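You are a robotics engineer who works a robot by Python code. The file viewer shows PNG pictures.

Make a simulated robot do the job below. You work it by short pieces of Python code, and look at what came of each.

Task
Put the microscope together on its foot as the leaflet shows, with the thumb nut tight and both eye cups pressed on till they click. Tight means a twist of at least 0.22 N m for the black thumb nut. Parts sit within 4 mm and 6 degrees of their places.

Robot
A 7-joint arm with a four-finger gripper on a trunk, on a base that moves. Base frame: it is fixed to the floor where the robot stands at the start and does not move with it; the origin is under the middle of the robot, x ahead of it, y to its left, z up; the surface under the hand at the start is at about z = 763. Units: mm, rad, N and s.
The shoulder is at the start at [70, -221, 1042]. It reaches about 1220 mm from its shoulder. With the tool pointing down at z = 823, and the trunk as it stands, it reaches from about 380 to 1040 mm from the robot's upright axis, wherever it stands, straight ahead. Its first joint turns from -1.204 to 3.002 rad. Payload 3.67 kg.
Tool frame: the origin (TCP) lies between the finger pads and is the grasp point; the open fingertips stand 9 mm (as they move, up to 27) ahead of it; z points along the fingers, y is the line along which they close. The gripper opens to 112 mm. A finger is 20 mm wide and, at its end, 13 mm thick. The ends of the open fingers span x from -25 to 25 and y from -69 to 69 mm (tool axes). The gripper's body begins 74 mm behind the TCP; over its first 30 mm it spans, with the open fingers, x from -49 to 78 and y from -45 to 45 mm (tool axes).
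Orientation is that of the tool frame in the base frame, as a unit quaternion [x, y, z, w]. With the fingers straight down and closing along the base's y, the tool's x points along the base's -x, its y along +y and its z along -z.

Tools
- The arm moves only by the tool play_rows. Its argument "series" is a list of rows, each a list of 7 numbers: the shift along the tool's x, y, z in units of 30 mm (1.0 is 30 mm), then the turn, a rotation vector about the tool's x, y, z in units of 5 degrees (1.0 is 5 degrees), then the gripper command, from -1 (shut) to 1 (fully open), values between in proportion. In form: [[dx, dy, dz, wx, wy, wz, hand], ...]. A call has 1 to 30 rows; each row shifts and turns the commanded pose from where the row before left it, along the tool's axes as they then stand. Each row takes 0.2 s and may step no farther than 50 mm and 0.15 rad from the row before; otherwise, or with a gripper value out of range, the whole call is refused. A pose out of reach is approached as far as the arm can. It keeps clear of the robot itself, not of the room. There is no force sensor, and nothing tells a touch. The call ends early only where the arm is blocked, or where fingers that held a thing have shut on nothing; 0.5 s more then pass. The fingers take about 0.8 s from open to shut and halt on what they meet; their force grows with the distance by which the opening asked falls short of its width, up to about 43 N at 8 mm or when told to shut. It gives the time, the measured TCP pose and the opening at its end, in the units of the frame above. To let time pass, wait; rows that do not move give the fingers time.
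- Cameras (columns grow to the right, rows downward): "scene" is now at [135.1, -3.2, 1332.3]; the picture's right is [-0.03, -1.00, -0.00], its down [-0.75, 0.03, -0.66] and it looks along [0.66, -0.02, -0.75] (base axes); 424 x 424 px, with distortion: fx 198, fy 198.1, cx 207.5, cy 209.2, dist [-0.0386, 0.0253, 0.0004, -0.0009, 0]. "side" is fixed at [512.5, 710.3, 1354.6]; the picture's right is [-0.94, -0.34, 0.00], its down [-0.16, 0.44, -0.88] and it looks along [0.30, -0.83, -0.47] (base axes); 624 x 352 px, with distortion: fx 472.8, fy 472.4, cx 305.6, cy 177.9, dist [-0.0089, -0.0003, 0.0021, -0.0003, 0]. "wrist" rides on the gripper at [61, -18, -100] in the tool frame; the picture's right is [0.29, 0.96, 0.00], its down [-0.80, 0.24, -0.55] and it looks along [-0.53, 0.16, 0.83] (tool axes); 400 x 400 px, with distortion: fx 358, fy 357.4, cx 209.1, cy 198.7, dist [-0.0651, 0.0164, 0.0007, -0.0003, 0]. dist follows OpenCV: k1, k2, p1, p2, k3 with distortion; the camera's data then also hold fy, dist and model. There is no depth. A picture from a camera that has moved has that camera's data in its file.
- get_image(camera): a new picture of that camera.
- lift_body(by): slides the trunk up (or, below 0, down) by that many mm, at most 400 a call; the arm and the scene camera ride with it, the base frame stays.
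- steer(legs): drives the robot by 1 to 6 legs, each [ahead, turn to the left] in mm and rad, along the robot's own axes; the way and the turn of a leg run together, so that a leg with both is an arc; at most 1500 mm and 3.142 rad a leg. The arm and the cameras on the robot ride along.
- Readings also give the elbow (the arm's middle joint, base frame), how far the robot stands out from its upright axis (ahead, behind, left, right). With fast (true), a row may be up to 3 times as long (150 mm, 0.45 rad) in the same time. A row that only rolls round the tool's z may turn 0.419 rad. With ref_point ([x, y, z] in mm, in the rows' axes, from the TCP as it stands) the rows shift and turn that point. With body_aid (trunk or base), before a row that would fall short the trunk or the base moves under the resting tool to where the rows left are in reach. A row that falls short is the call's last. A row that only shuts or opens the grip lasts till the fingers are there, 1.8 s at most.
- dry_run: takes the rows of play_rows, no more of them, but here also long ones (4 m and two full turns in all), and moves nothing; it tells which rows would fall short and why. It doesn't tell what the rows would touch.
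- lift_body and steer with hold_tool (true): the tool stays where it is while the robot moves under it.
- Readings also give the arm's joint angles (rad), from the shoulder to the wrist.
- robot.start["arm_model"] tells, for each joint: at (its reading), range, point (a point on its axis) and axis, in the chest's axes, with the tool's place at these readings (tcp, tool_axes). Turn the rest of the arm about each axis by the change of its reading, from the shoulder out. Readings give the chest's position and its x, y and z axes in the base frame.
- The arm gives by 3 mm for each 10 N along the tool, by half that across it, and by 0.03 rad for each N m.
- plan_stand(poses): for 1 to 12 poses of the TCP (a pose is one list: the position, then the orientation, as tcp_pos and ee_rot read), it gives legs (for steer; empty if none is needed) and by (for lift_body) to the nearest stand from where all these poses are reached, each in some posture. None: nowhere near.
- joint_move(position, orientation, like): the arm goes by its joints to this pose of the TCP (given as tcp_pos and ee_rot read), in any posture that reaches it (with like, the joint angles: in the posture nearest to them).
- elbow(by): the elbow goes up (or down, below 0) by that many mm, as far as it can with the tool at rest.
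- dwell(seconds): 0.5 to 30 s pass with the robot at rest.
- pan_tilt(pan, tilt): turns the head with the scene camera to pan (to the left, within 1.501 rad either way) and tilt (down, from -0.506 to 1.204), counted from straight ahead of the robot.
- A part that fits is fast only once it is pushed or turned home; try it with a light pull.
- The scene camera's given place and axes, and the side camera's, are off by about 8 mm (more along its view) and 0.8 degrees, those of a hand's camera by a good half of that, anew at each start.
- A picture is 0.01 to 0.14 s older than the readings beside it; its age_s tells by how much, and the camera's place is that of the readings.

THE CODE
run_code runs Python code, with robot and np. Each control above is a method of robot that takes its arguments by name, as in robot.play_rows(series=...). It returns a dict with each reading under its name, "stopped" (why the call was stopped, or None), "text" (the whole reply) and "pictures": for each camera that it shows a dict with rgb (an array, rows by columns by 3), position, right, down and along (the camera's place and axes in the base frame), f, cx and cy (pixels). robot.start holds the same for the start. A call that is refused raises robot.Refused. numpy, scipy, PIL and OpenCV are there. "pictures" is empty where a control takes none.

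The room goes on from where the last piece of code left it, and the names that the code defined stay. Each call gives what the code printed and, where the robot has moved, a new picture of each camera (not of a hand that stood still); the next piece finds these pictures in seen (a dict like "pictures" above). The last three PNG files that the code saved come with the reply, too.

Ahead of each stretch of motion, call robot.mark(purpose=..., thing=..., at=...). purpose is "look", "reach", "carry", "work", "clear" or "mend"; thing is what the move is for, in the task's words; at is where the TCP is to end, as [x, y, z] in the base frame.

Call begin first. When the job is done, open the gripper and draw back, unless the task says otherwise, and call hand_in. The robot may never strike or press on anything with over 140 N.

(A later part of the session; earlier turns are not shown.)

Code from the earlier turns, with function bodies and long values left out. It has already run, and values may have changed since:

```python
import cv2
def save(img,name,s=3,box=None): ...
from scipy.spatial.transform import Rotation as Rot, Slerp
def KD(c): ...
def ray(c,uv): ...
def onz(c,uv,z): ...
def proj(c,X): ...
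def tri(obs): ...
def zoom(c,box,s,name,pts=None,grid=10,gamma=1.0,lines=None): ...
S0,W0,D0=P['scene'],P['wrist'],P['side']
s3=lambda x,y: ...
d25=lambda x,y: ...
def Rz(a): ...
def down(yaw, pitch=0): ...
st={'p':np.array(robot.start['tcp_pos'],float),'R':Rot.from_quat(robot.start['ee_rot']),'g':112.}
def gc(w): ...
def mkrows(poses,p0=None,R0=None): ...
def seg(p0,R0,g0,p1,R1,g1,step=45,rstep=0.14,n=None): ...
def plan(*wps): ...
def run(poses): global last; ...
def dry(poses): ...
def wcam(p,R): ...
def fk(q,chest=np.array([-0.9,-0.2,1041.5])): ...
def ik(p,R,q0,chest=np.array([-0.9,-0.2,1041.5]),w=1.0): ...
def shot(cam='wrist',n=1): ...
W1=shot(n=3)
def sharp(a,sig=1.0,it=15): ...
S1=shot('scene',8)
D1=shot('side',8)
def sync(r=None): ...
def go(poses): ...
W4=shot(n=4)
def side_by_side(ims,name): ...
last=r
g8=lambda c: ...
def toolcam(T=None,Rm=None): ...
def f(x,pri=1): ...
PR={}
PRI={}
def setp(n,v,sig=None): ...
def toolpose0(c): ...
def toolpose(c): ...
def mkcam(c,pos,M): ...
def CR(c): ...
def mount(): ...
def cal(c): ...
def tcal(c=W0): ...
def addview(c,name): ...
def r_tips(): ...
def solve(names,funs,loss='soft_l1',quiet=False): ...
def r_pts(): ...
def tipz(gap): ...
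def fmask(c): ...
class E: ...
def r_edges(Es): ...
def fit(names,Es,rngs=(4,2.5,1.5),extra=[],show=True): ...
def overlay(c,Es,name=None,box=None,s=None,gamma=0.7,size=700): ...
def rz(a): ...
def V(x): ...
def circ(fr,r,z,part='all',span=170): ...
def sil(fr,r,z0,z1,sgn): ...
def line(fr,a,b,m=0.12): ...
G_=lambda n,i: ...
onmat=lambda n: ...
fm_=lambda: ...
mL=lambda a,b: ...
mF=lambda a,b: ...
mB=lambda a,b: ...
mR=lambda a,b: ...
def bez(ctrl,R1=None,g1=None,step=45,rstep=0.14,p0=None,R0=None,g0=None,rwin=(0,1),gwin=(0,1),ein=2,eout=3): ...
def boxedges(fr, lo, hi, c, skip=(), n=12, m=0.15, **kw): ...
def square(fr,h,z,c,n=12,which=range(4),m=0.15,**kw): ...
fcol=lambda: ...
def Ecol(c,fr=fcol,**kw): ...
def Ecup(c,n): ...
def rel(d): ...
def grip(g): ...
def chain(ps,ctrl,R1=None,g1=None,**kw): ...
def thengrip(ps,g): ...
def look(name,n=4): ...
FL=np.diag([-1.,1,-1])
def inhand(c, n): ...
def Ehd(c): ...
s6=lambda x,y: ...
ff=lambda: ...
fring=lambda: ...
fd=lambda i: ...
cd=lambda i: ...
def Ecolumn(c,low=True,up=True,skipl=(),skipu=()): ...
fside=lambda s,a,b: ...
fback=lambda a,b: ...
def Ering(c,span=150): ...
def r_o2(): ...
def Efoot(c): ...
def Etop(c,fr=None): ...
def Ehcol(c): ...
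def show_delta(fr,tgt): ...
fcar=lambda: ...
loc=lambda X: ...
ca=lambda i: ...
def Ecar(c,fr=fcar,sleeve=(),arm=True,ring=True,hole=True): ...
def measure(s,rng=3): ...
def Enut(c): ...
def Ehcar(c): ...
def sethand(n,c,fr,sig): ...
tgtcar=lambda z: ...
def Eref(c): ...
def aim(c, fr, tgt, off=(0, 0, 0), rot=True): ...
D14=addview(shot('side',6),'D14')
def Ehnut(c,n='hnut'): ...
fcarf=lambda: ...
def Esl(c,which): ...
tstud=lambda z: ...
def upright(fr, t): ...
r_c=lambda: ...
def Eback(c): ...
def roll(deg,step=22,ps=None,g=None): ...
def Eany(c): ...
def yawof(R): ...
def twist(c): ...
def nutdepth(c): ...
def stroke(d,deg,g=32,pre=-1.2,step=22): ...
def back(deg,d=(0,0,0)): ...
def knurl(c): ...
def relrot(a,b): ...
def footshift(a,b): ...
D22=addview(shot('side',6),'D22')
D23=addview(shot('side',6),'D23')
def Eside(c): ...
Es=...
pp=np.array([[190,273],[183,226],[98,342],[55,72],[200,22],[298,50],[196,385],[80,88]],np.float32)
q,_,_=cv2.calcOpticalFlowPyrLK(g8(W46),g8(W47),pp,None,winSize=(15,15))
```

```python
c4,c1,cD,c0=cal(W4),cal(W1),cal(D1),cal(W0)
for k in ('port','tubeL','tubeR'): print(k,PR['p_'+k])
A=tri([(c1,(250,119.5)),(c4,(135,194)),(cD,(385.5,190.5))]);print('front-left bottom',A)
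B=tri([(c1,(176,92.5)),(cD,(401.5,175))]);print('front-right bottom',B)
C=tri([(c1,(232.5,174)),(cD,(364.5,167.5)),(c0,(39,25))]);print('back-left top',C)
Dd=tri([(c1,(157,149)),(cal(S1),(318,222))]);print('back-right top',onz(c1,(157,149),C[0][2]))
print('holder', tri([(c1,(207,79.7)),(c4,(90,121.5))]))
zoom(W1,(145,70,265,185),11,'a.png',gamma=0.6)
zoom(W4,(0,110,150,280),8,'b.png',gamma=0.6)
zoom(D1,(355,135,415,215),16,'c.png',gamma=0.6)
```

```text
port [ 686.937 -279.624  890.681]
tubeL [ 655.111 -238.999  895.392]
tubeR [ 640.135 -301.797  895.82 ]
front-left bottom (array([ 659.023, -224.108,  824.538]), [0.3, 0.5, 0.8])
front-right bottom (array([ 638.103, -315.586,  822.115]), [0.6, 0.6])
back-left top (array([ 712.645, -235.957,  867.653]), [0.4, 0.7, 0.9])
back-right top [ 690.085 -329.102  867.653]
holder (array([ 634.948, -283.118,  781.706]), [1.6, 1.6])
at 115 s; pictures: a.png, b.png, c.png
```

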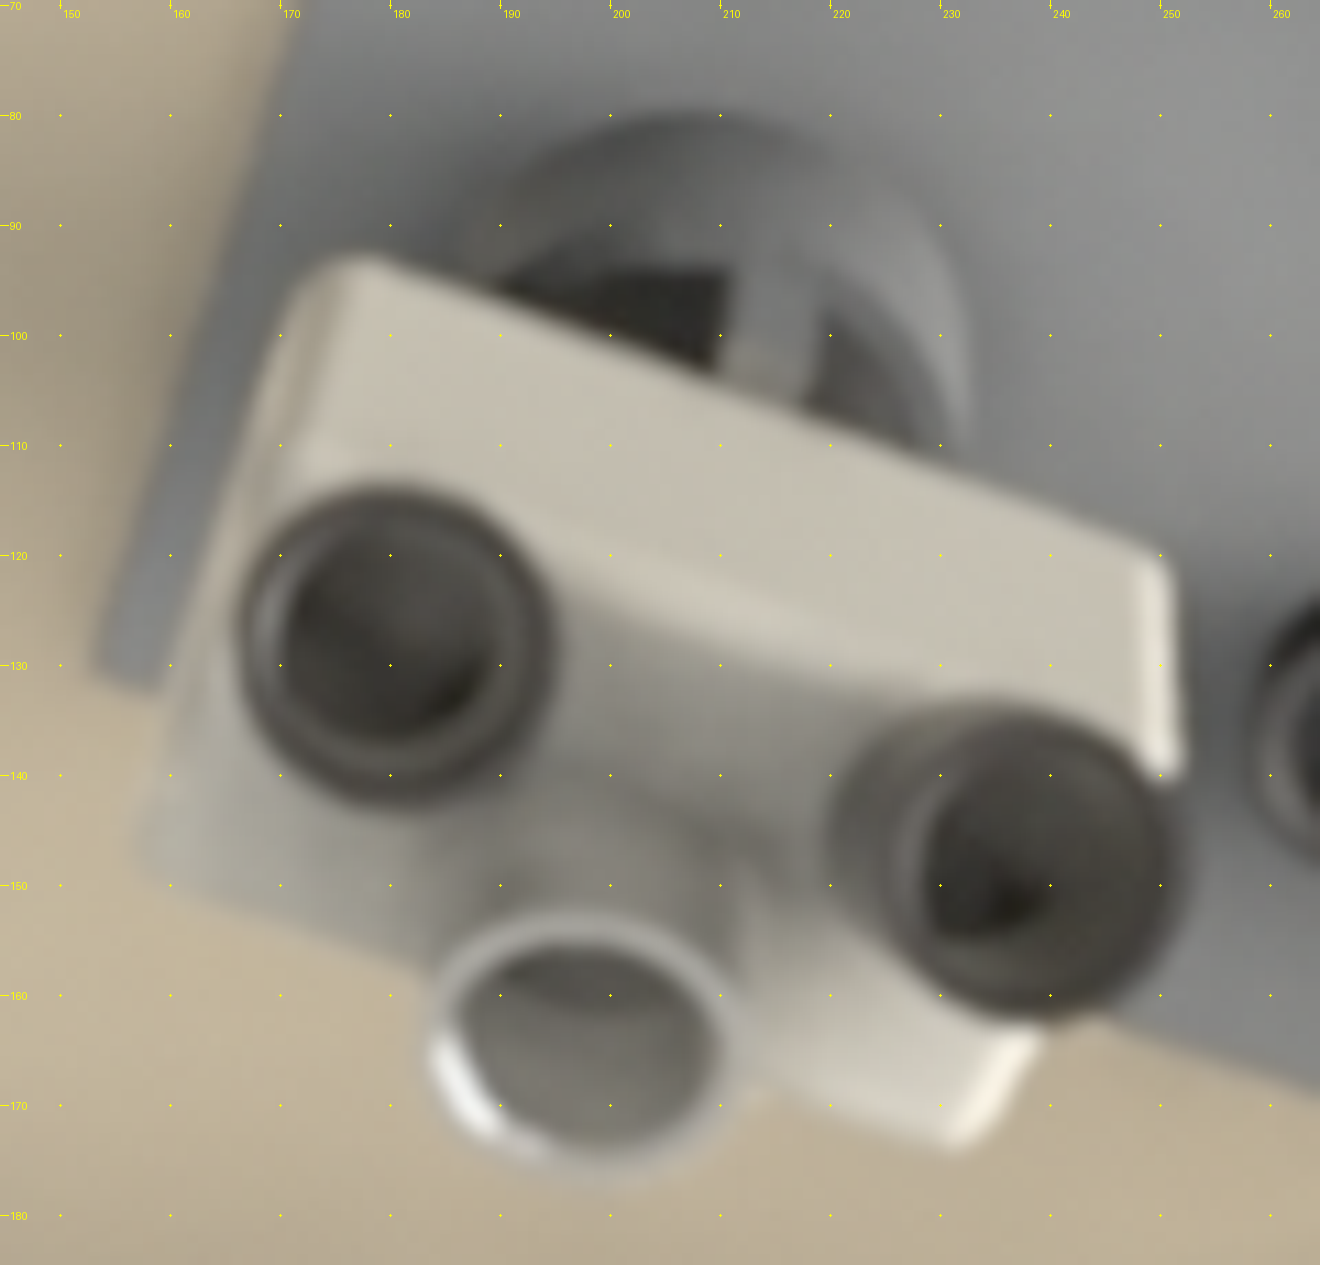

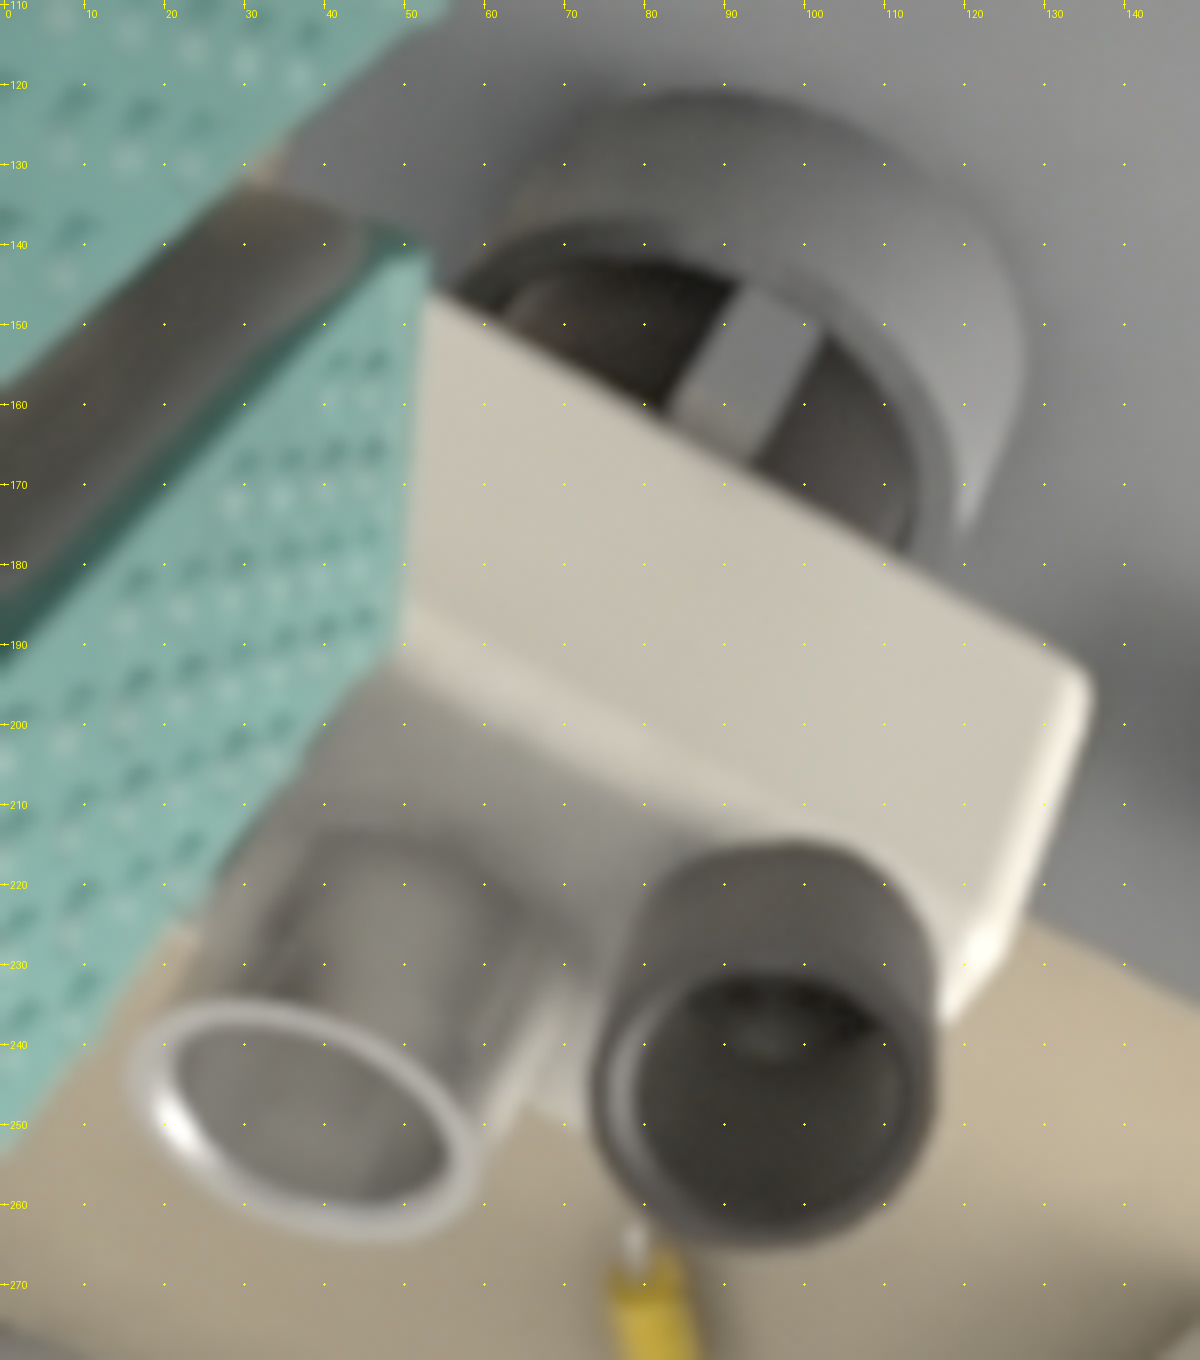

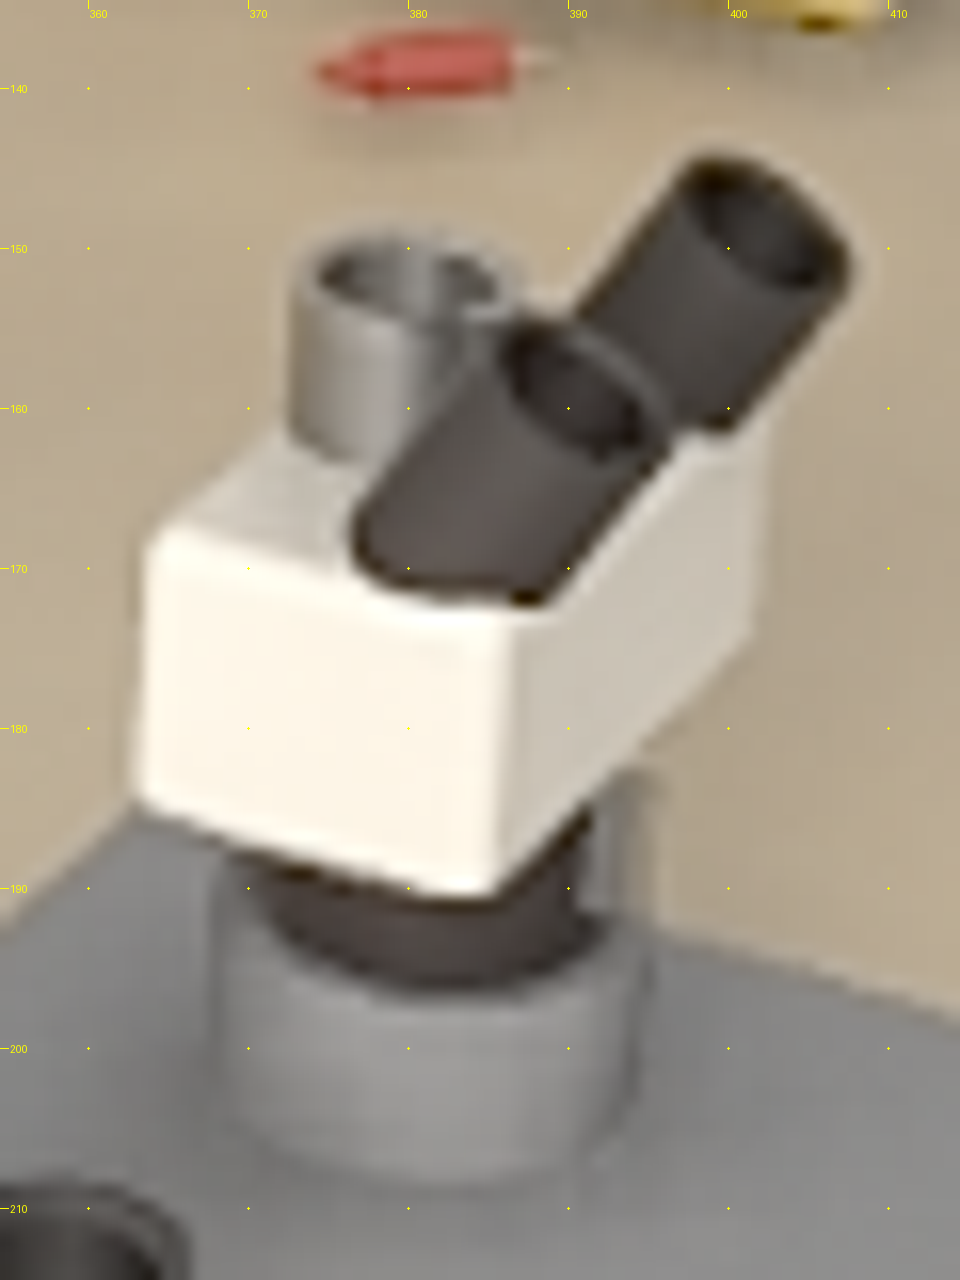

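```python
tc=tcal()
def onx(c,uv,x): o,d=ray(c,uv); return o+d*(x-o[0])/d[0]
print('gap70.4 distal top',onx(tc,(38,98),25),onx(tc,(36,181),5),'prox low',onx(tc,(338,309),-5))
print('gap36 distal top',onx(tc,(128,115),25),'prox low',onx(tc,(92,129),25),'prox high',onx(tc,(25,257),25))
setp('head',[675.2,-276.3,166.7]); fhead=lambda:(np.array([PR['head'][0],PR['head'][1],PR['matz'][0]]),rz(PR['head'][2]))
# hx,hy,zb,zt, portx,portz,port ro,ri, tube x,y,z,tilt,ro,ri
setp('hd',[27.3,47.3,61,105,-12,128.3,16,13,28,32.3,133,35,16,12.5],[2,2,3,3,3,3,1,1,3,2,3,5,1,1]); hd=lambda i:PR['hd'][i]
def sub(fr,f): 
    def g():
        o,M=fr(); t,N=f(); return o+M@np.array(t,float),M@N
    return g
ry=lambda a:Rot.from_euler('y',a,degrees=True).as_matrix()
fport=lambda fr:sub(fr,lambda:((hd(4),0,hd(5)),np.eye(3)))
ftube=lambda fr,s:sub(fr,lambda:((hd(8),s*hd(9),hd(10)),ry(hd(11))))   # s=-1: left seen from the robot
def Ebody(c,fr,skip=(),**kw): return boxedges(fr,lambda:(-hd(0),-hd(1),hd(2)),lambda:(hd(0),hd(1),hd(3)),c,skip=skip,minmag=3,sig=1.2,**kw)
def Eport(c,fr): return [E(c,circ(fport(fr),G_('hd',6),0,'far',150),14),E(c,circ(fport(fr),G_('hd',7),-0.5),24,sig=1)]
def Etube(c,fr,s,outer='all',sils=()):
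    f=ftube(fr,s); return [E(c,circ(f,G_('hd',12),0,outer,160),24,minmag=3),E(c,circ(f,G_('hd',13),-1),24,sig=1.2)]+[E(c,sil(f,G_('hd',12),-24,-3,k),8,minmag=3) for k in sils]
EH=Ebody(W1,fhead,skip=('x+z+',))+Eport(W1,fhead)+Etube(W1,fhead,1)+Etube(W1,fhead,-1,'far')+Ebody(W4,fhead,skip=('x+z+','y+','x-'))+Eport(W4,fhead)+Etube(W4,fhead,-1,'far',(-1,1))+Ebody(D1,fhead,skip=('y+z+','x+z+','y-z+'))+Eport(D1,fhead)[:1]+Etube(D1,fhead,1,'far',(-1,1))[::2]+Etube(D1,fhead,1,'far',(-1,1))[3:]+Etube(D1,fhead,-1,'far',(-1,1))[2:]+Ebody(W0,fhead)
fit(['head','hd'],EH,(3,2,1.5))
side_by_side([overlay(c,EH,size=520) for c in (W1,W4,D1)],'a.png')
```

```text
gap70.4 distal top [ 25.    -37.677 -21.239] [  5.    -37.544 -20.695] prox low [ -5.     40.255 -31.027]
gap36 distal top [ 25.    -20.421 -17.899] prox low [ 25.    -25.117 -28.566] prox high [ 25.    -23.453 -61.981]
n 491 rms 0.58
  head [ 675.814 -276.71   166.534] +- [0.26 0.1  0.16]
  hd [ 27.432  48.261  60.879 104.829 -11.74  128.83   13.133  13.49   29.194  31.996 134.331  30.294  15.456  15.537] +- [0.28 0.17 0.54 0.81 0.49 0.33 0.22 0.17 0.35 0.09 0.27 0.82 0.07 0.14]
at 115 s; pictures: a.png
```

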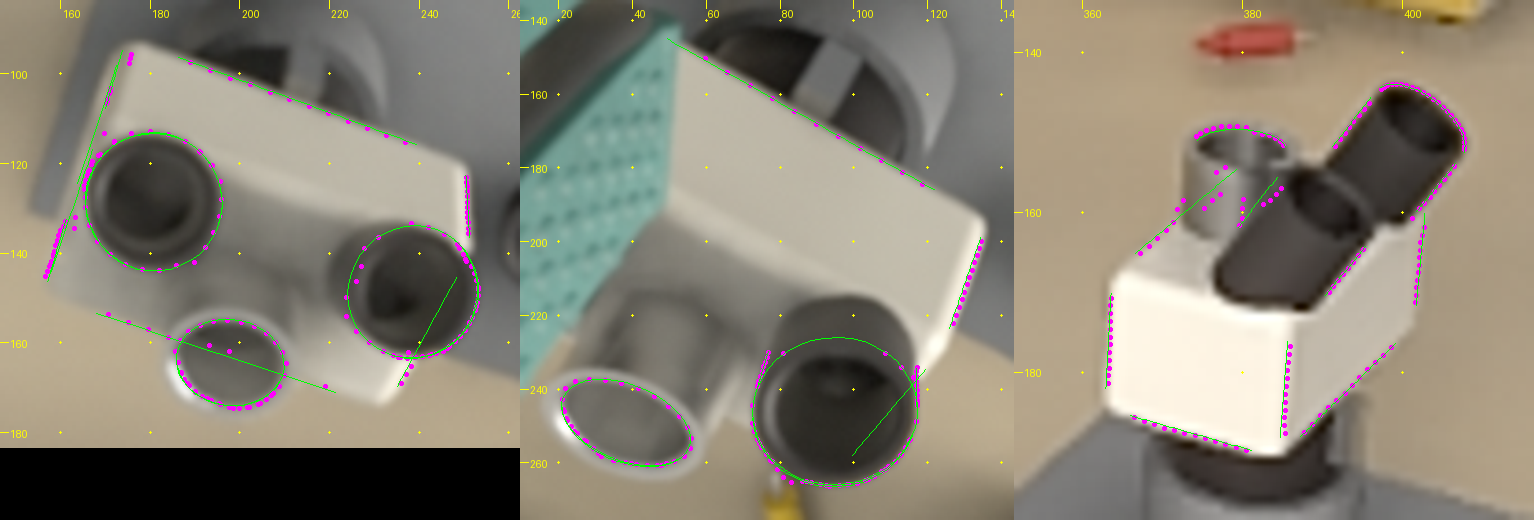

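```python
PR['hd'][6]=15.5;PR['hd'][7]=13;PR['hd'][13]=12.5
robot.mark(purpose="reach", thing="microscope head", at=[*PR['head'][:2],864.4])
ps=bez([st['p']+[0,0,110],(700,0,1080),(675.8,-276.7,1040),(675.8,-276.7,925)],down(PR['head'][2]-180),112,rwin=(0.1,0.9),gwin=(0.1,0.7)); print(len(ps))
k=12
go(ps[:k]); look('W48')
if last['elbow'][2]>1280:
    go(ps[k:]); look('W49')
    E49=Ebody(W49,fhead,skip=('x+z+',))+Eport(W49,fhead)+Etube(W49,fhead,1)+Etube(W49,fhead,-1)
    overlay(W49,E49,'a.png',box=(0,0,400,400),size=1200)
save(W48['rgb'],'b.png',2)
```

```text
17
t 117.7 tcp [686.1, -189.1, 1012.2] err [ 0.7   -0.942 -3.932] rot err [ 0.389 -0.01   0.283] gap 112.1 stopped None
joints [2.527, 0.606, 0.681, 1.888, -0.883, -1.203, 1.192] chest [-0.5, -0.9, 1041.0]
W48 est-cmd [ 0.455 -1.275 -4.003] elbow [346.5, -501.5, 1383.4]
t 119.0 tcp [676.6, -277.9, 922.7] err [ 0.8 -1.2 -2.3] rot err [0.382 0.301 0.026] gap 112.1 stopped None
joints [2.475, 0.754, 0.581, 1.96, -1.049, -1.133, 0.998] chest [0.1, -0.7, 1041.1]
W49 est-cmd [ 0.99  -1.22  -2.829] elbow [336.9, -561.5, 1332.2]
at 119 s; pictures: scene, wrist, side, a.png, b.png
```

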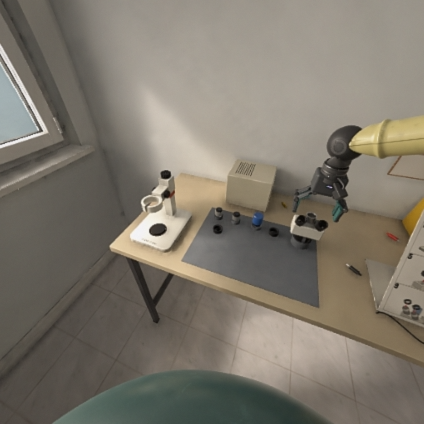

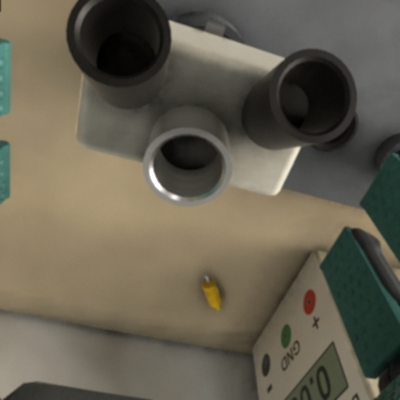

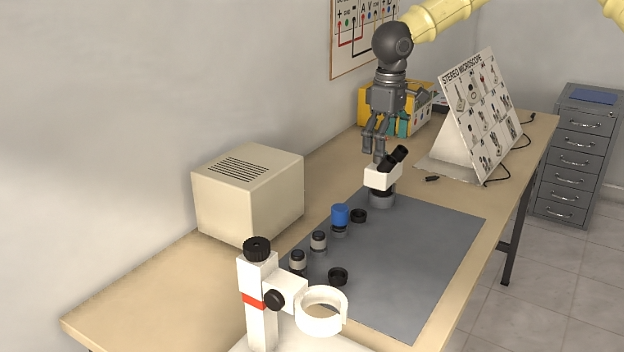

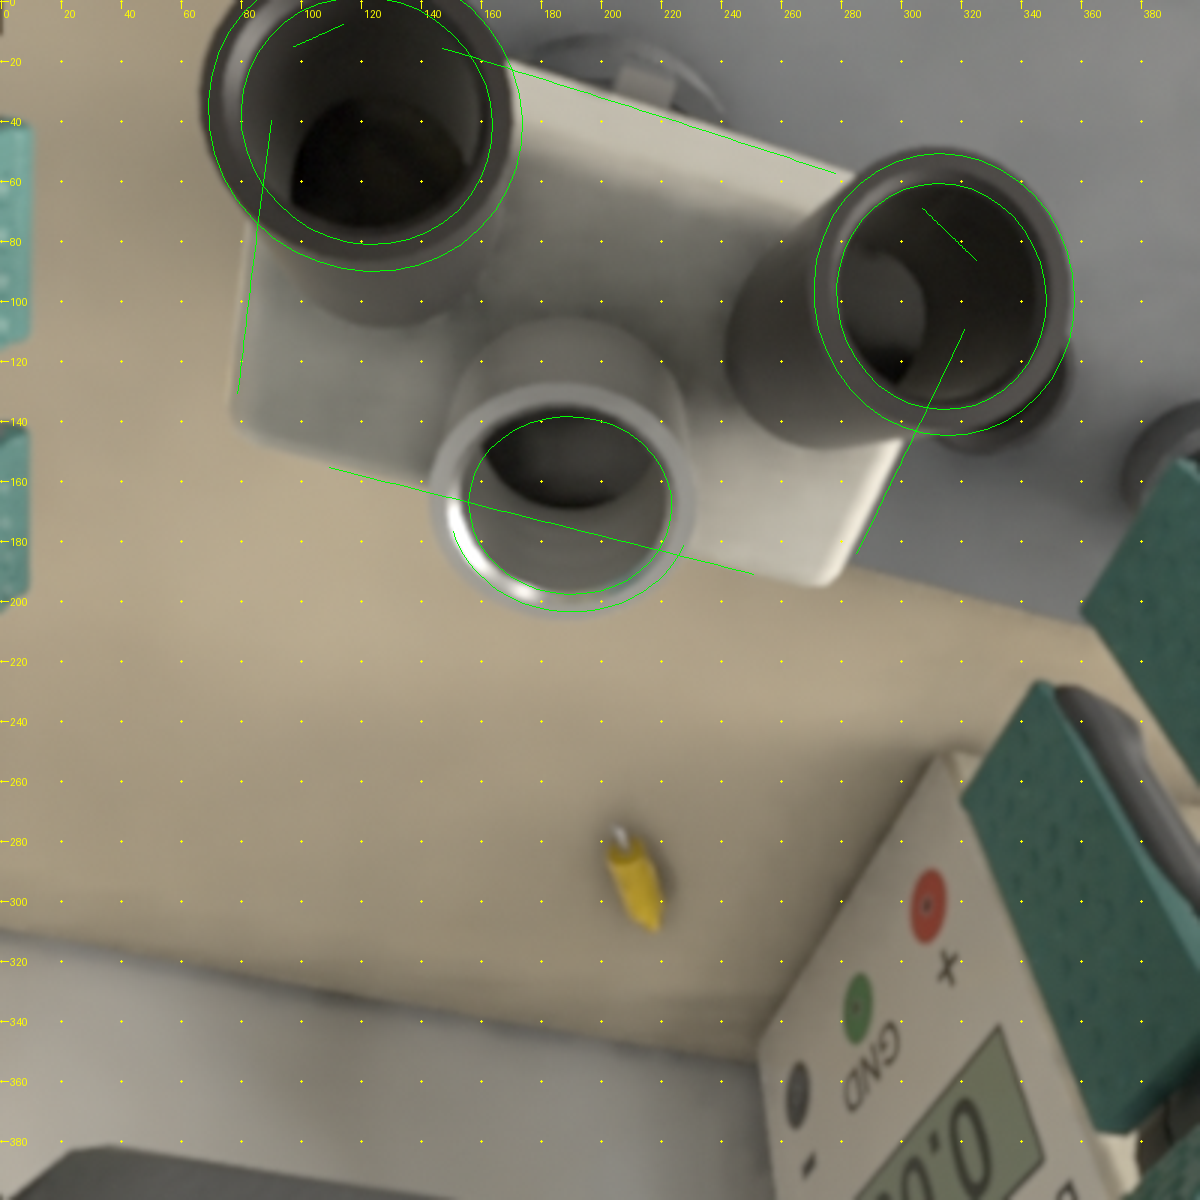

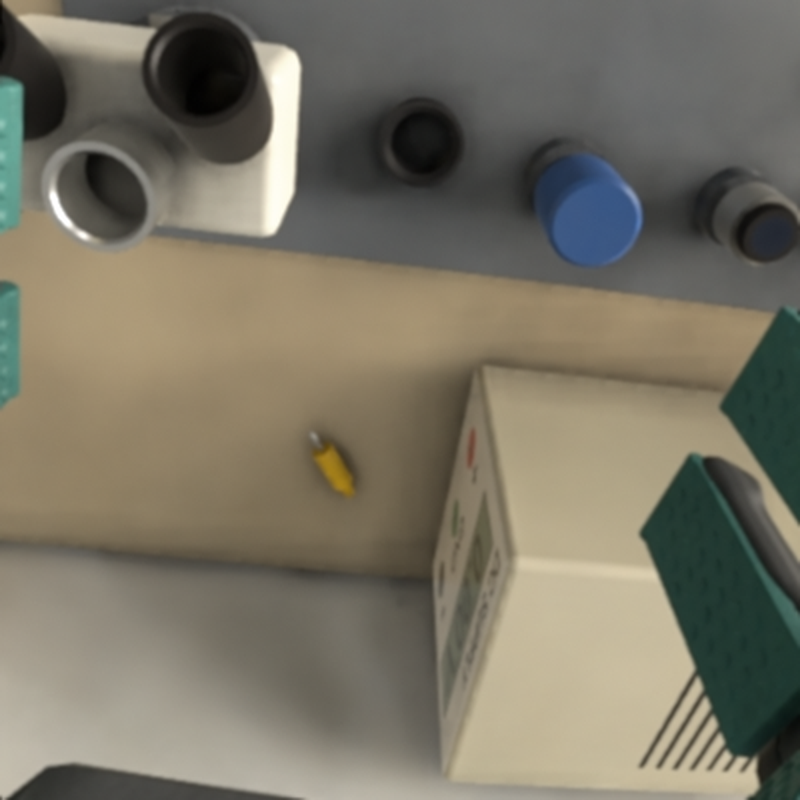

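```python
PR['hd'][6]=17;PR['hd'][7]=14.3; PRI['hd']=(PR['hd'].copy(),np.array([2,2,3,3,3,3,1,1,3,2,3,2,1,1.]))
def Eport(c,fr,inner=True): return [E(c,circ(fport(fr),G_('hd',6),0),28,minmag=2.5)]+([E(c,circ(fport(fr),G_('hd',7),0,'near',90),10)] if inner else [])
def Etube(c,fr,s,outer='all',sils=(),span=160):
    f=ftube(fr,s); return ([E(c,circ(f,G_('hd',12),0,outer,span),28,minmag=3)] if outer else [])+[E(c,sil(f,G_('hd',12),-24,-3,k),8,minmag=3) for k in sils]
def tubebase(fr,s,a0,a1):
    def fun(t,cc):
        o,M=fr(); a=np.radians(a0+(a1-a0)*t); ti=np.radians(hd(11))
        x0=hd(8)-(hd(10)-hd(3))*np.tan(ti)
        return o+np.c_[x0+hd(12)*np.cos(a)/np.cos(ti),s*hd(9)+hd(12)*np.sin(a),hd(3)+0*a]@M.T
    return fun
E49=Ebody(W49,fhead,skip=('x+z+','x+y'))+Eport(W49,fhead)+Etube(W49,fhead,1,(-100,120))+Etube(W49,fhead,-1,(-110,60),(-1,1))+[E(W49,tubebase(fhead,-1,70,200),14),E(W49,mB(340,365))]
E48=Ebody(W48,fhead,skip=('x+z+','y+','y-z+'))+Eport(W48,fhead,False)+Etube(W48,fhead,-1,(-90,90),(-1,1))+[E(W48,tubebase(fhead,-1,130,270),14),E(W48,mB(100,330))]+Ecup(W48,'cupB')
fit(['v_W49','v_W48'],E49+E48,(6,3),show=False)
EH=Ebody(W1,fhead,skip=('x+z+','y+z+'))+Etube(W1,fhead,1)+Etube(W1,fhead,-1,'far')+Ebody(W4,fhead,skip=('z+','y+','x-'))+Etube(W4,fhead,-1,'far',(-1,1))+Ebody(D1,fhead,skip=('z+',))+Etube(D1,fhead,1,'far',(-1,1))+Ebody(W0,fhead)+Eport(W4,fhead,False)
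fit(['head','hd','v_W49','v_W48'],EH+E49+E48,(2.5,1.5))
p,R=toolpose(W49); d=R.inv().apply(fhead()[0]+[0,0,95]-p); print('head in tool',d, np.degrees(Rot.from_matrix(fhead()[1]@rz(180)@FL@R.inv().as_matrix()).as_rotvec()))
side_by_side([overlay(c,E49+E48,size=750) for c in (W49,W48)],'a.png')
```

```text
n 689 rms 0.65
  head [ 675.74  -276.982  166.42 ] +- [0.16 0.08 0.09]
  hd [ 27.888  48.535  61.25  104.437 -12.046 129.167  17.068  14.629  29.144  32.137 134.254  28.916  15.543  12.5  ] +- [0.13 0.11 0.44 0.33 0.19 0.21 0.05 0.1  0.15 0.06 0.17 0.2  0.04 1.  ]
  v_W49 [ 0.603  0.632  0.057 -0.116 -0.061  0.084] +- [0.15 0.11 0.2  0.1  0.06 0.09]
  v_W48 [ 0.308 -0.584  0.355 -0.041  0.072  0.092] +- [0.27 0.25 0.32 0.07 0.07 0.06]
head in tool [ 1.388 -0.35  64.783] [-0.29  -0.196 -0.29 ]
at 119 s; pictures: a.png
```

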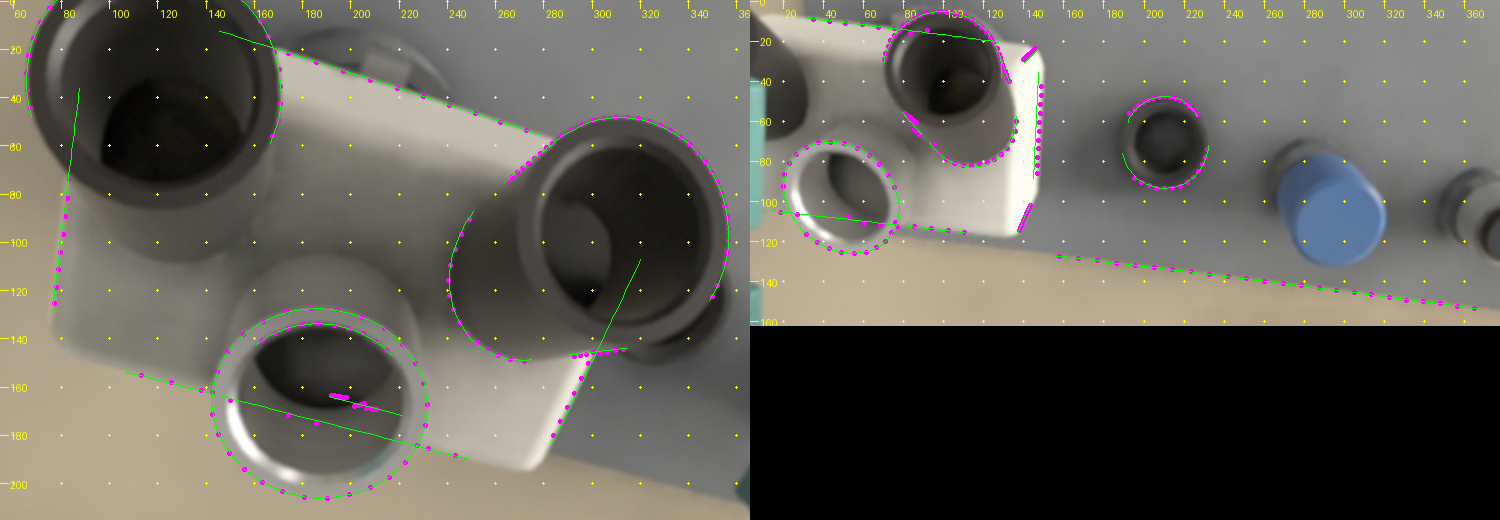

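```python
p,R=toolpose(W49); dd=np.array([*PR['head'][:2],864.3])-p; print(dd)
ps=bez([st['p']+dd*[1,1,0.4],st['p']+dd],Rot.from_rotvec(np.radians([-0.2,-0.15,-0.2]))*st['R'],None,step=20,ein=1,eout=2)
go(thengrip(ps,88)); look('W50')
E50=Eport(W50,fhead,False)+Etube(W50,fhead,1,(-100,120))+Etube(W50,fhead,-1,(-110,110),(-1,1))+Ebody(W50,fhead,skip=('x+z+','x+y','y'))
overlay(W50,E50,'a.png',box=(0,0,400,400),size=1000)
D24=addview(shot('side',6),'D24'); zoom(D24,(345,110,425,215),10,'b.png')
```

```text
[ -1.653   0.306 -57.928]
t 120.8 tcp [675.8, -277.7, 864.3] err [ 1.653 -1.306 -2.772] rot err [0.086 0.164 0.226] gap 100.0 stopped None
joints [2.409, 0.738, 0.546, 1.984, -1.122, -1.04, 1.044] chest [-0.3, -0.2, 1041.5]
W50 est-cmd [ 0.902 -0.716 -2.937] elbow [359.9, -557.6, 1316.3]
at 121 s; pictures: scene, wrist, side, a.png, b.png
```

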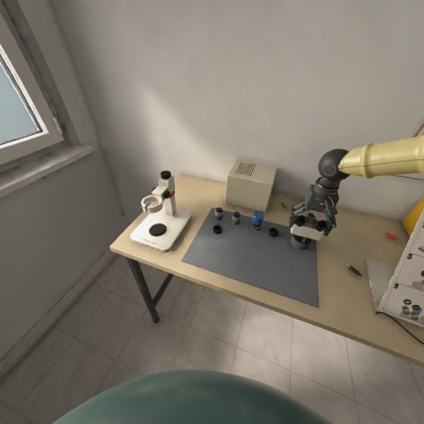

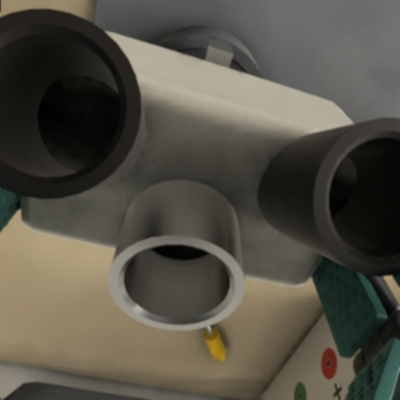

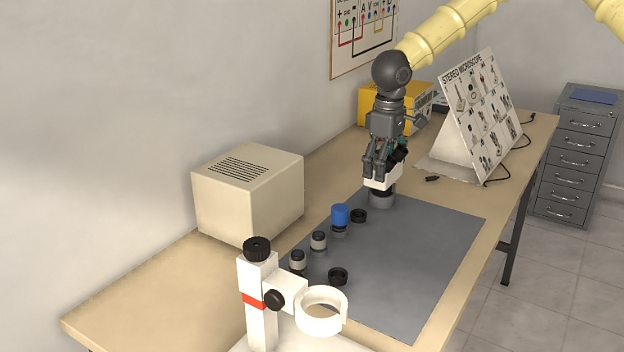

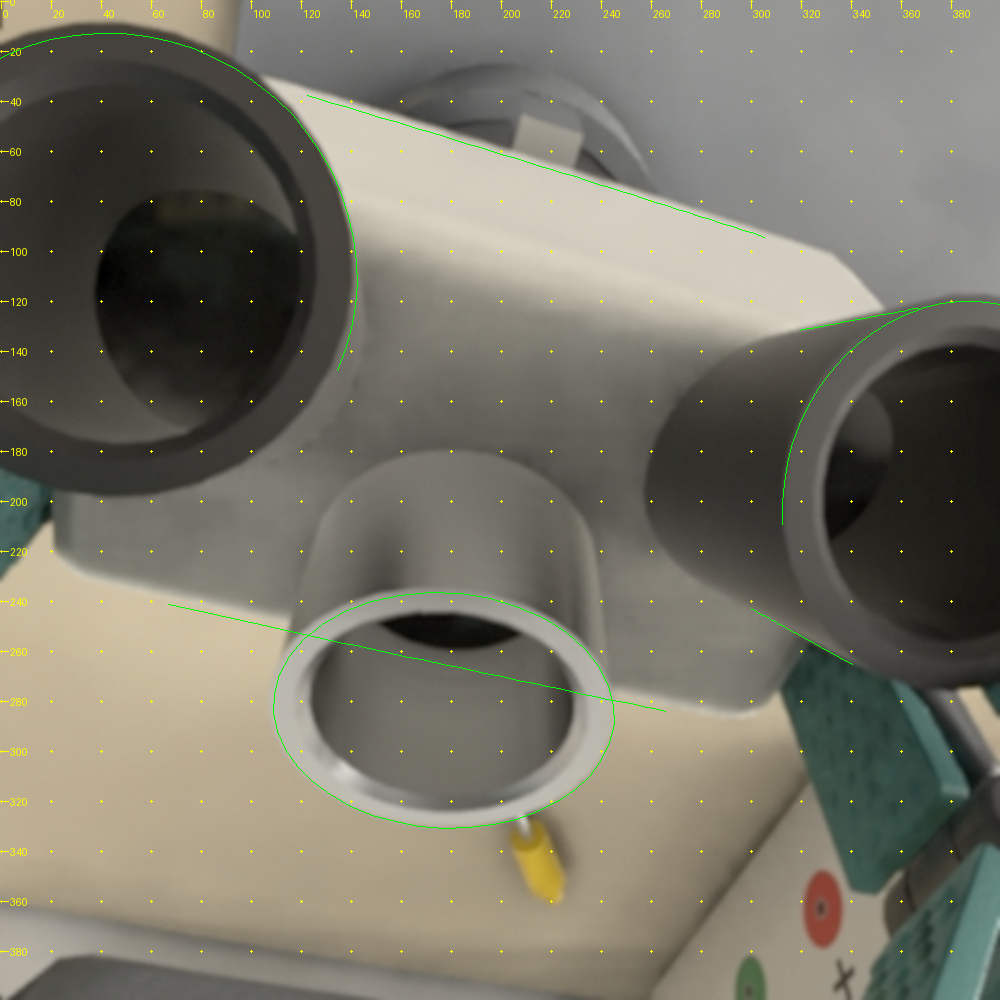

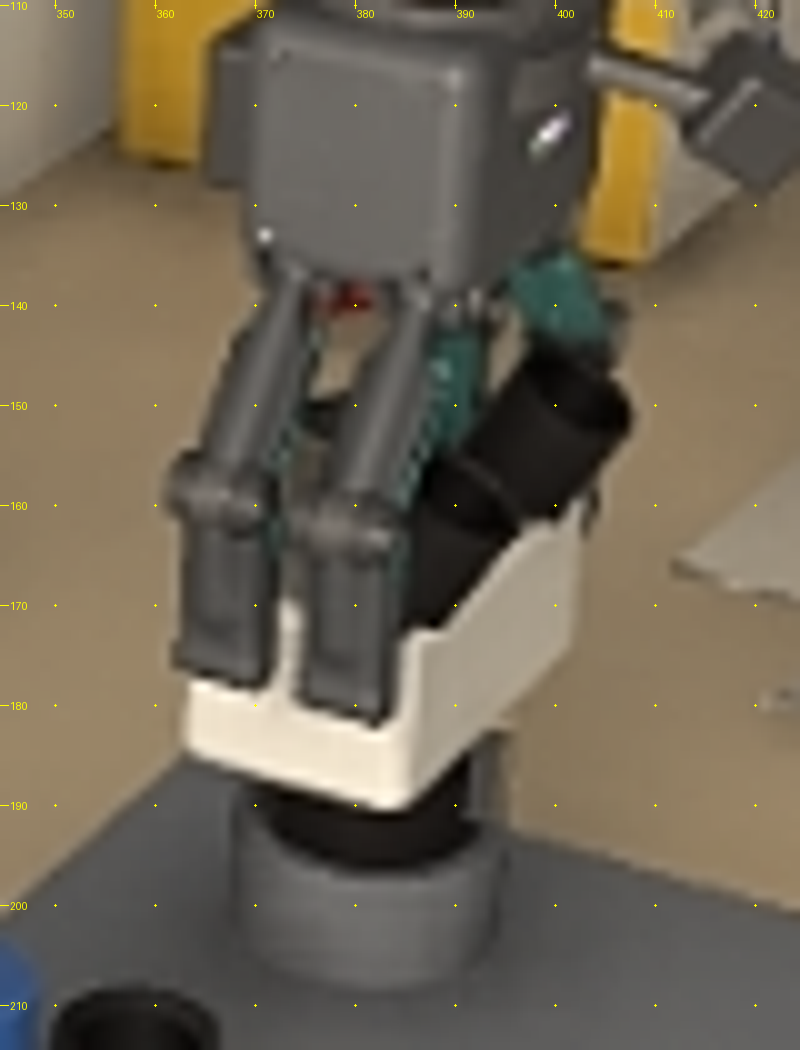

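```python
def Ehh(c,fr): return Eport(c,fr,False)+Etube(c,fr,1,'all')+Etube(c,fr,-1,(-110,200),(-1,1))+[E(c,tubebase(fr,-1,70,190),14),E(c,circ(fport(fr),G_('hd',6),lambda:hd(3)-hd(5),'near',120),14)]
E50=Ehh(W50,fhead)+[E(W50,mR(225,245),8)]
fit(['v_W50'],E50,(5,3),show=False)
fit(['head','hd','v_W49','v_W48','v_W50'],EH+E49+E48+E50,(3,1.5))
sethand('hhead',W50,fhead,[2,.3,2,.3,.3,2])
robot.mark(purpose="carry", thing="microscope head into the carrier's ring", at=[652.5,263,958])
ps=bez([st['p']+[0,0,45]],step=16,ein=2,eout=0)
fringc=sub(fcarf,lambda:((105,0,ca(9)),np.eye(3))); print(fringc()[0])
rc=fringc()[0]
ps=chain(ps,[st['p']+[0,0,200],(rc[0],rc[1]-120,1120),(rc[0],rc[1],1046)],down(PR['foot'][2]),step=42,ein=1,eout=3)
print(len(ps)); go(ps); look('W51'); D25=addview(shot('side',6),'D25'); S7=addview(shot('scene',6),'S7')
fr=inhand(W51,'hhead')
Eh=Ehh(W51,fr); fit(['hhead'],Eh,(3,1.5))
Er=[E(W51,circ(fringc,G_('card',7),0)),E(W51,circ(fringc,G_('card',8),0))]
overlay(W51,Eh+Er,'a.png',box=(0,0,400,400),size=1100)
Es=Ebody(D25,fr)+[E(D25,circ(fr,25,0,'near',180)),E(D25,sil(fr,25,0,55,1)),E(D25,sil(fr,25,0,55,-1)),E(D25,circ(fringc,G_('card',7),0)),E(D25,circ(fringc,G_('card',8),0))]
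overlay(D25,Es,'b.png',box=(260,190,380,340),size=1200)
```

```text
n 780 rms 0.61
  head [ 675.695 -276.987  166.374] +- [0.15 0.08 0.07]
  hd [ 27.832  48.531  61.234 104.766 -12.16  129.071  17.089  14.639  29.176  32.154 134.272  29.271  15.525  12.5  ] +- [0.12 0.11 0.44 0.21 0.15 0.17 0.04 0.09 0.14 0.05 0.15 0.13 0.03 1.  ]
  v_W49 [ 0.577  0.591  0.139 -0.083 -0.078  0.034] +- [0.15 0.11 0.19 0.1  0.06 0.08]
  v_W48 [ 0.339 -0.539  0.39  -0.054  0.079  0.094] +- [0.26 0.24 0.31 0.07 0.07 0.06]
  v_W50 [ 0.629  0.239 -0.248  0.031  0.023  0.108] +- [0.14 0.08 0.14 0.07 0.09 0.08]
hhead [ -0.066   0.125 101.435 179.732  -0.132  -0.013]
[652.139 263.644 916.615]
21
t 125.5 tcp [650.8, 263.3, 1048.0] err [-1.339 -0.344  2.   ] rot err [0.355 0.074 0.008] gap 100.0 stopped None
joints [2.391, -0.086, 1.018, 1.475, -0.618, -1.22, 1.367] chest [0.4, 0.4, 1040.7]
W51 est-cmd [-1.954  0.031  1.209] elbow [434.8, -143.9, 1406.8]
n 96 rms 0.75
  hhead [ -0.231   0.204 101.464 179.715  -0.172  -0.082] +- [0.17 0.16 0.06 0.04 0.07 0.07]
at 125 s; pictures: scene, wrist, side, a.png, b.png
```

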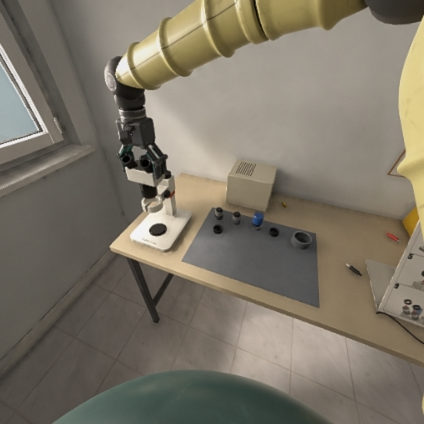

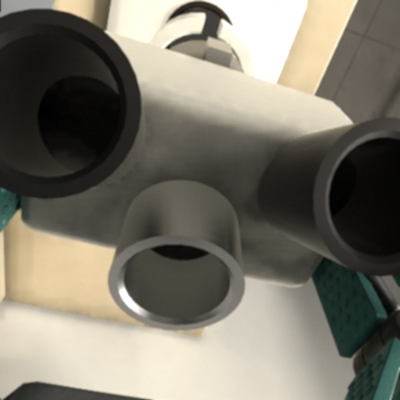

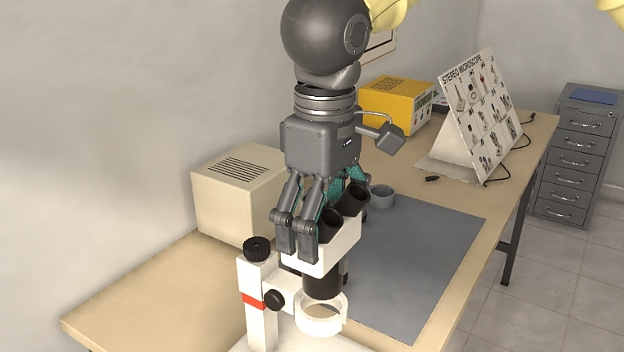

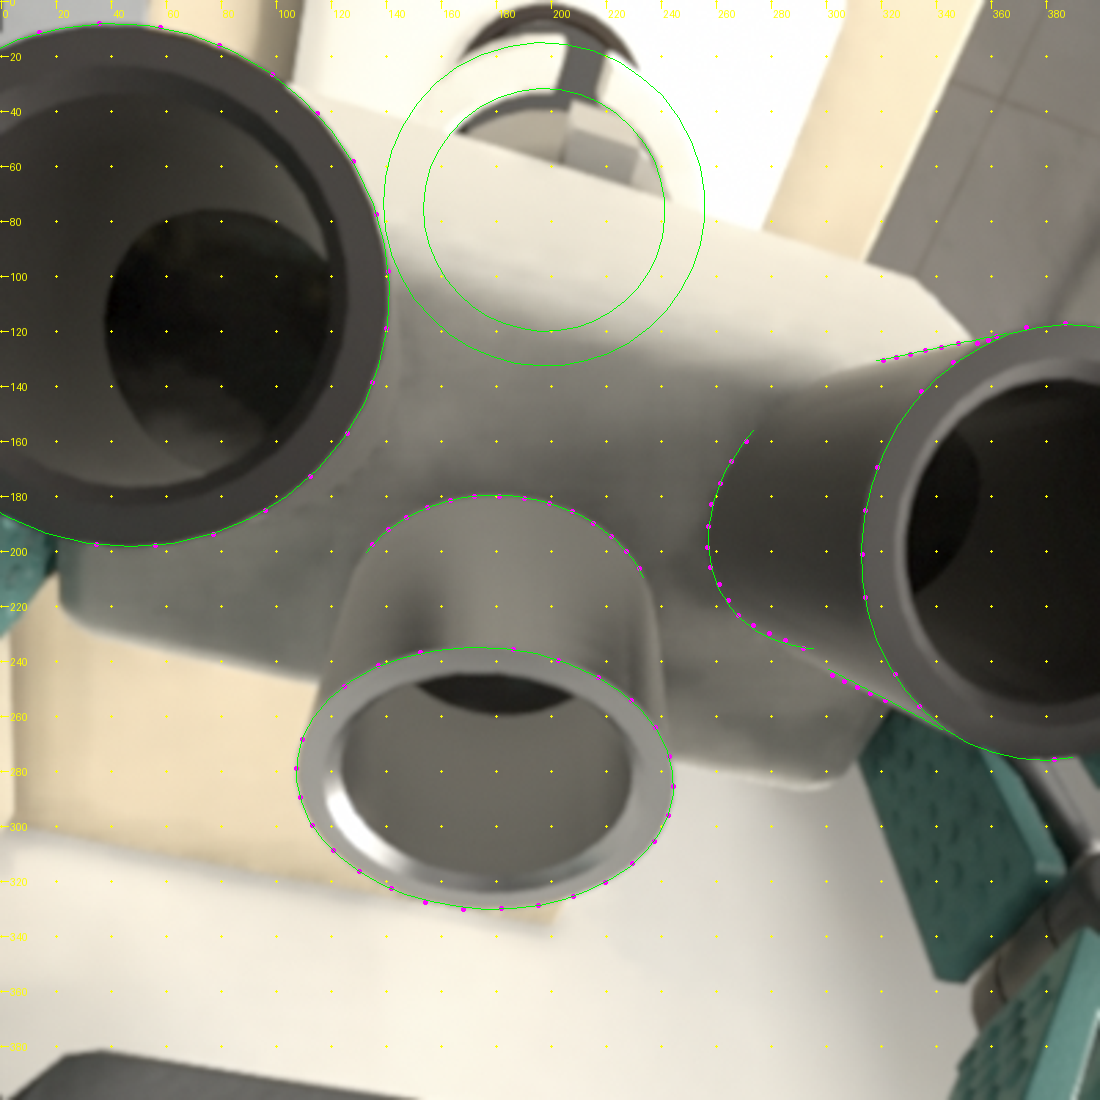

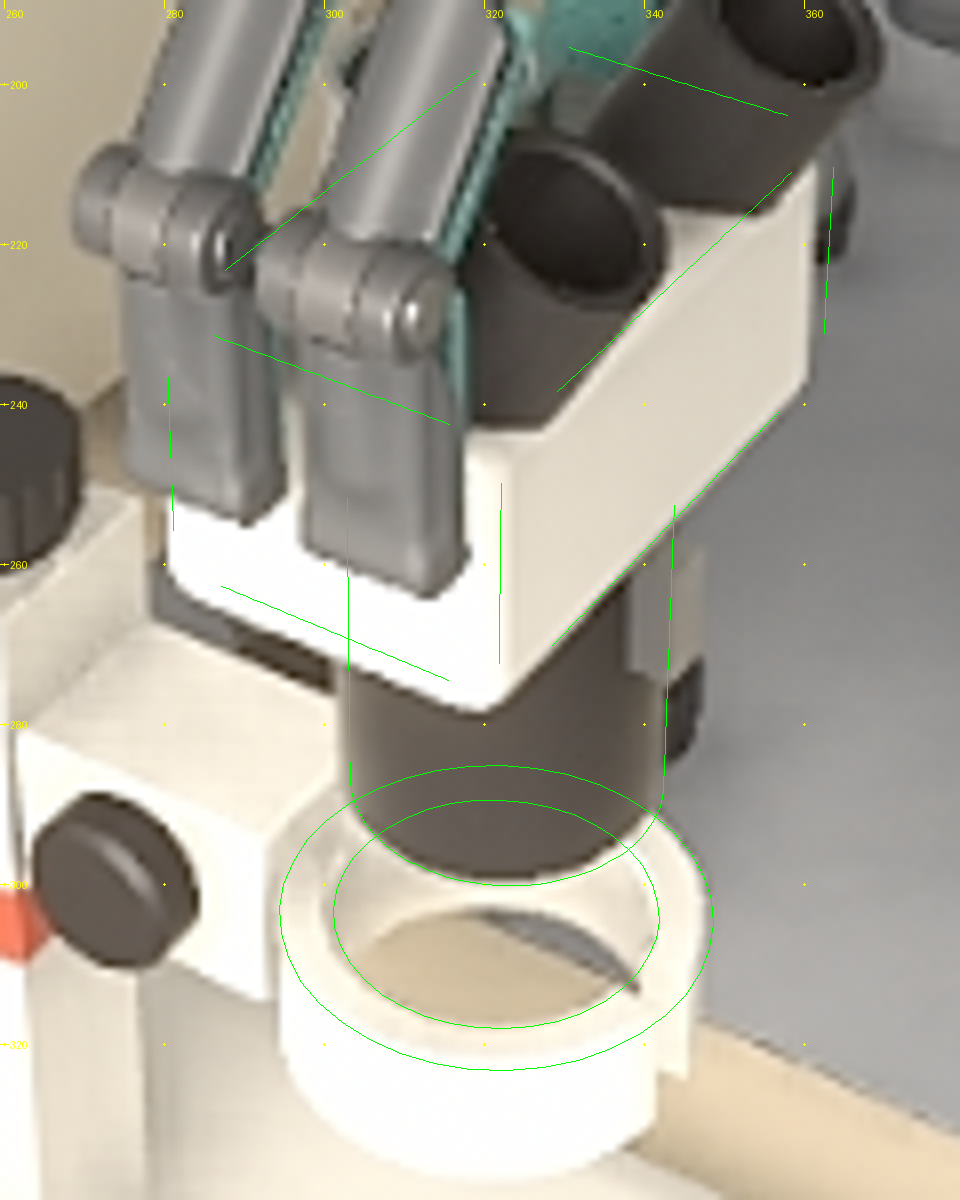

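```python
setp('rg',[652.1,263.6,918.5,166.5],[2,2,3,1]); setp('rgd',[36,26.6,25,5],[1,1,2,1]); rgd=lambda i:PR['rgd'][i]
frg=lambda:(PR['rg'][:3],rz(PR['rg'][3]))
setp('bar',[26,4.3,32,30],[1,1,2,5]); bar=lambda i:PR['bar'][i]
ERs=[E(D24,circ(frg,G_('rgd',0),0,(20,150)),minmag=3),E(D24,circ(frg,G_('rgd',0),lambda:-rgd(2),(-140,-20)),minmag=3),E(D24,circ(frg,G_('rgd',1),lambda:-rgd(2),(65,150)),minmag=3),E(D24,sil(frg,G_('rgd',0),-20,-3,1),8)]
def Erw(c): return [E(c,line(frg,(lambda s=s:(28,s*rgd(3),-1 if s>0 else -rgd(2))),(lambda s=s:(35,s*rgd(3),-1 if s>0 else -rgd(2)))),6,minmag=3) for s in (-1,1)]+[E(c,circ(frg,G_('rgd',1),-1.5,(14,62)),14,minmag=3),E(c,circ(frg,G_('rgd',0),lambda:-rgd(2),(12,40)),10,minmag=3)]
def Ekey(c,fr): return [E(c,line(fr,(lambda s=s:(bar(2),s*bar(1),bar(3)+2)),(lambda s=s:(bar(2),s*bar(1),59))),6) for s in (-1,1)]+[E(c,line(fr,(lambda s=s:(29,s*bar(1),hd(2))),(lambda s=s:(bar(2),s*bar(1),hd(2)))),6) for s in (-1,1)]+[E(c,line(fr,lambda:(bar(2),-bar(1),hd(2)),lambda:(bar(2),bar(1),hd(2))),6),E(c,line(fr,lambda:(bar(2),-bar(1),bar(3)),lambda:(bar(2),bar(1),bar(3))),6)]
def Ebar(c,fr): return [E(c,sil(fr,G_('bar',0),6,26,k),10) for k in (1,-1)]
E51=Erw(W51)+[E(W51,fside(1,-135,-50)),E(W51,fside(-1,-110,-85)),E(W51,circ(fring,G_('fd',5),0,'near',80))]
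Ek=Ekey(W51,fr)+Ebar(D25,fr)
r_rg=lambda:np.r_[(PR['rg'][:2]-(ff()[0]+rz(PR['rg'][3])@[105,0,0])[:2])/0.5,(PR['rg'][2]-rgd(2)-893.3)/0.7]
PR['bar'][2]=33.5
fit(['v_W51','rg','rgd','bar'],ERs+E51+Ek,(4,2.5,1.5),[r_rg])
thead=lambda dz:(frg()[0]+[0,0,dz],frg()[1])
show_delta(fr,thead(0))
side_by_side([overlay(W51,E51+Ek,box=(140,0,280,90),size=800),overlay(D24,ERs,size=500),overlay(D25,Ek,size=300)],'a.png')
```

```text
n 212 rms 0.93
  v_W51 [-0.201 -0.181 -0.411 -0.058  0.171  0.026] +- [0.25 0.39 0.35 0.08 0.07 0.12]
  rg [652.676 263.033 916.617 166.49 ] +- [0.18 0.22 0.39 0.22]
  rgd [35.4   26.811 24.531  5.307] +- [0.15 0.14 0.42 0.11]
  bar [27.962  5.067 33.03  36.526] +- [0.21 0.07 0.08 1.12]
part [649.787 264.117 945.336] target [652.676 263.033 916.617] delta [  2.889  -1.084 -28.719] rot (deg, base) [-0.418 -0.146  0.192]
at 125 s; pictures: a.png
```

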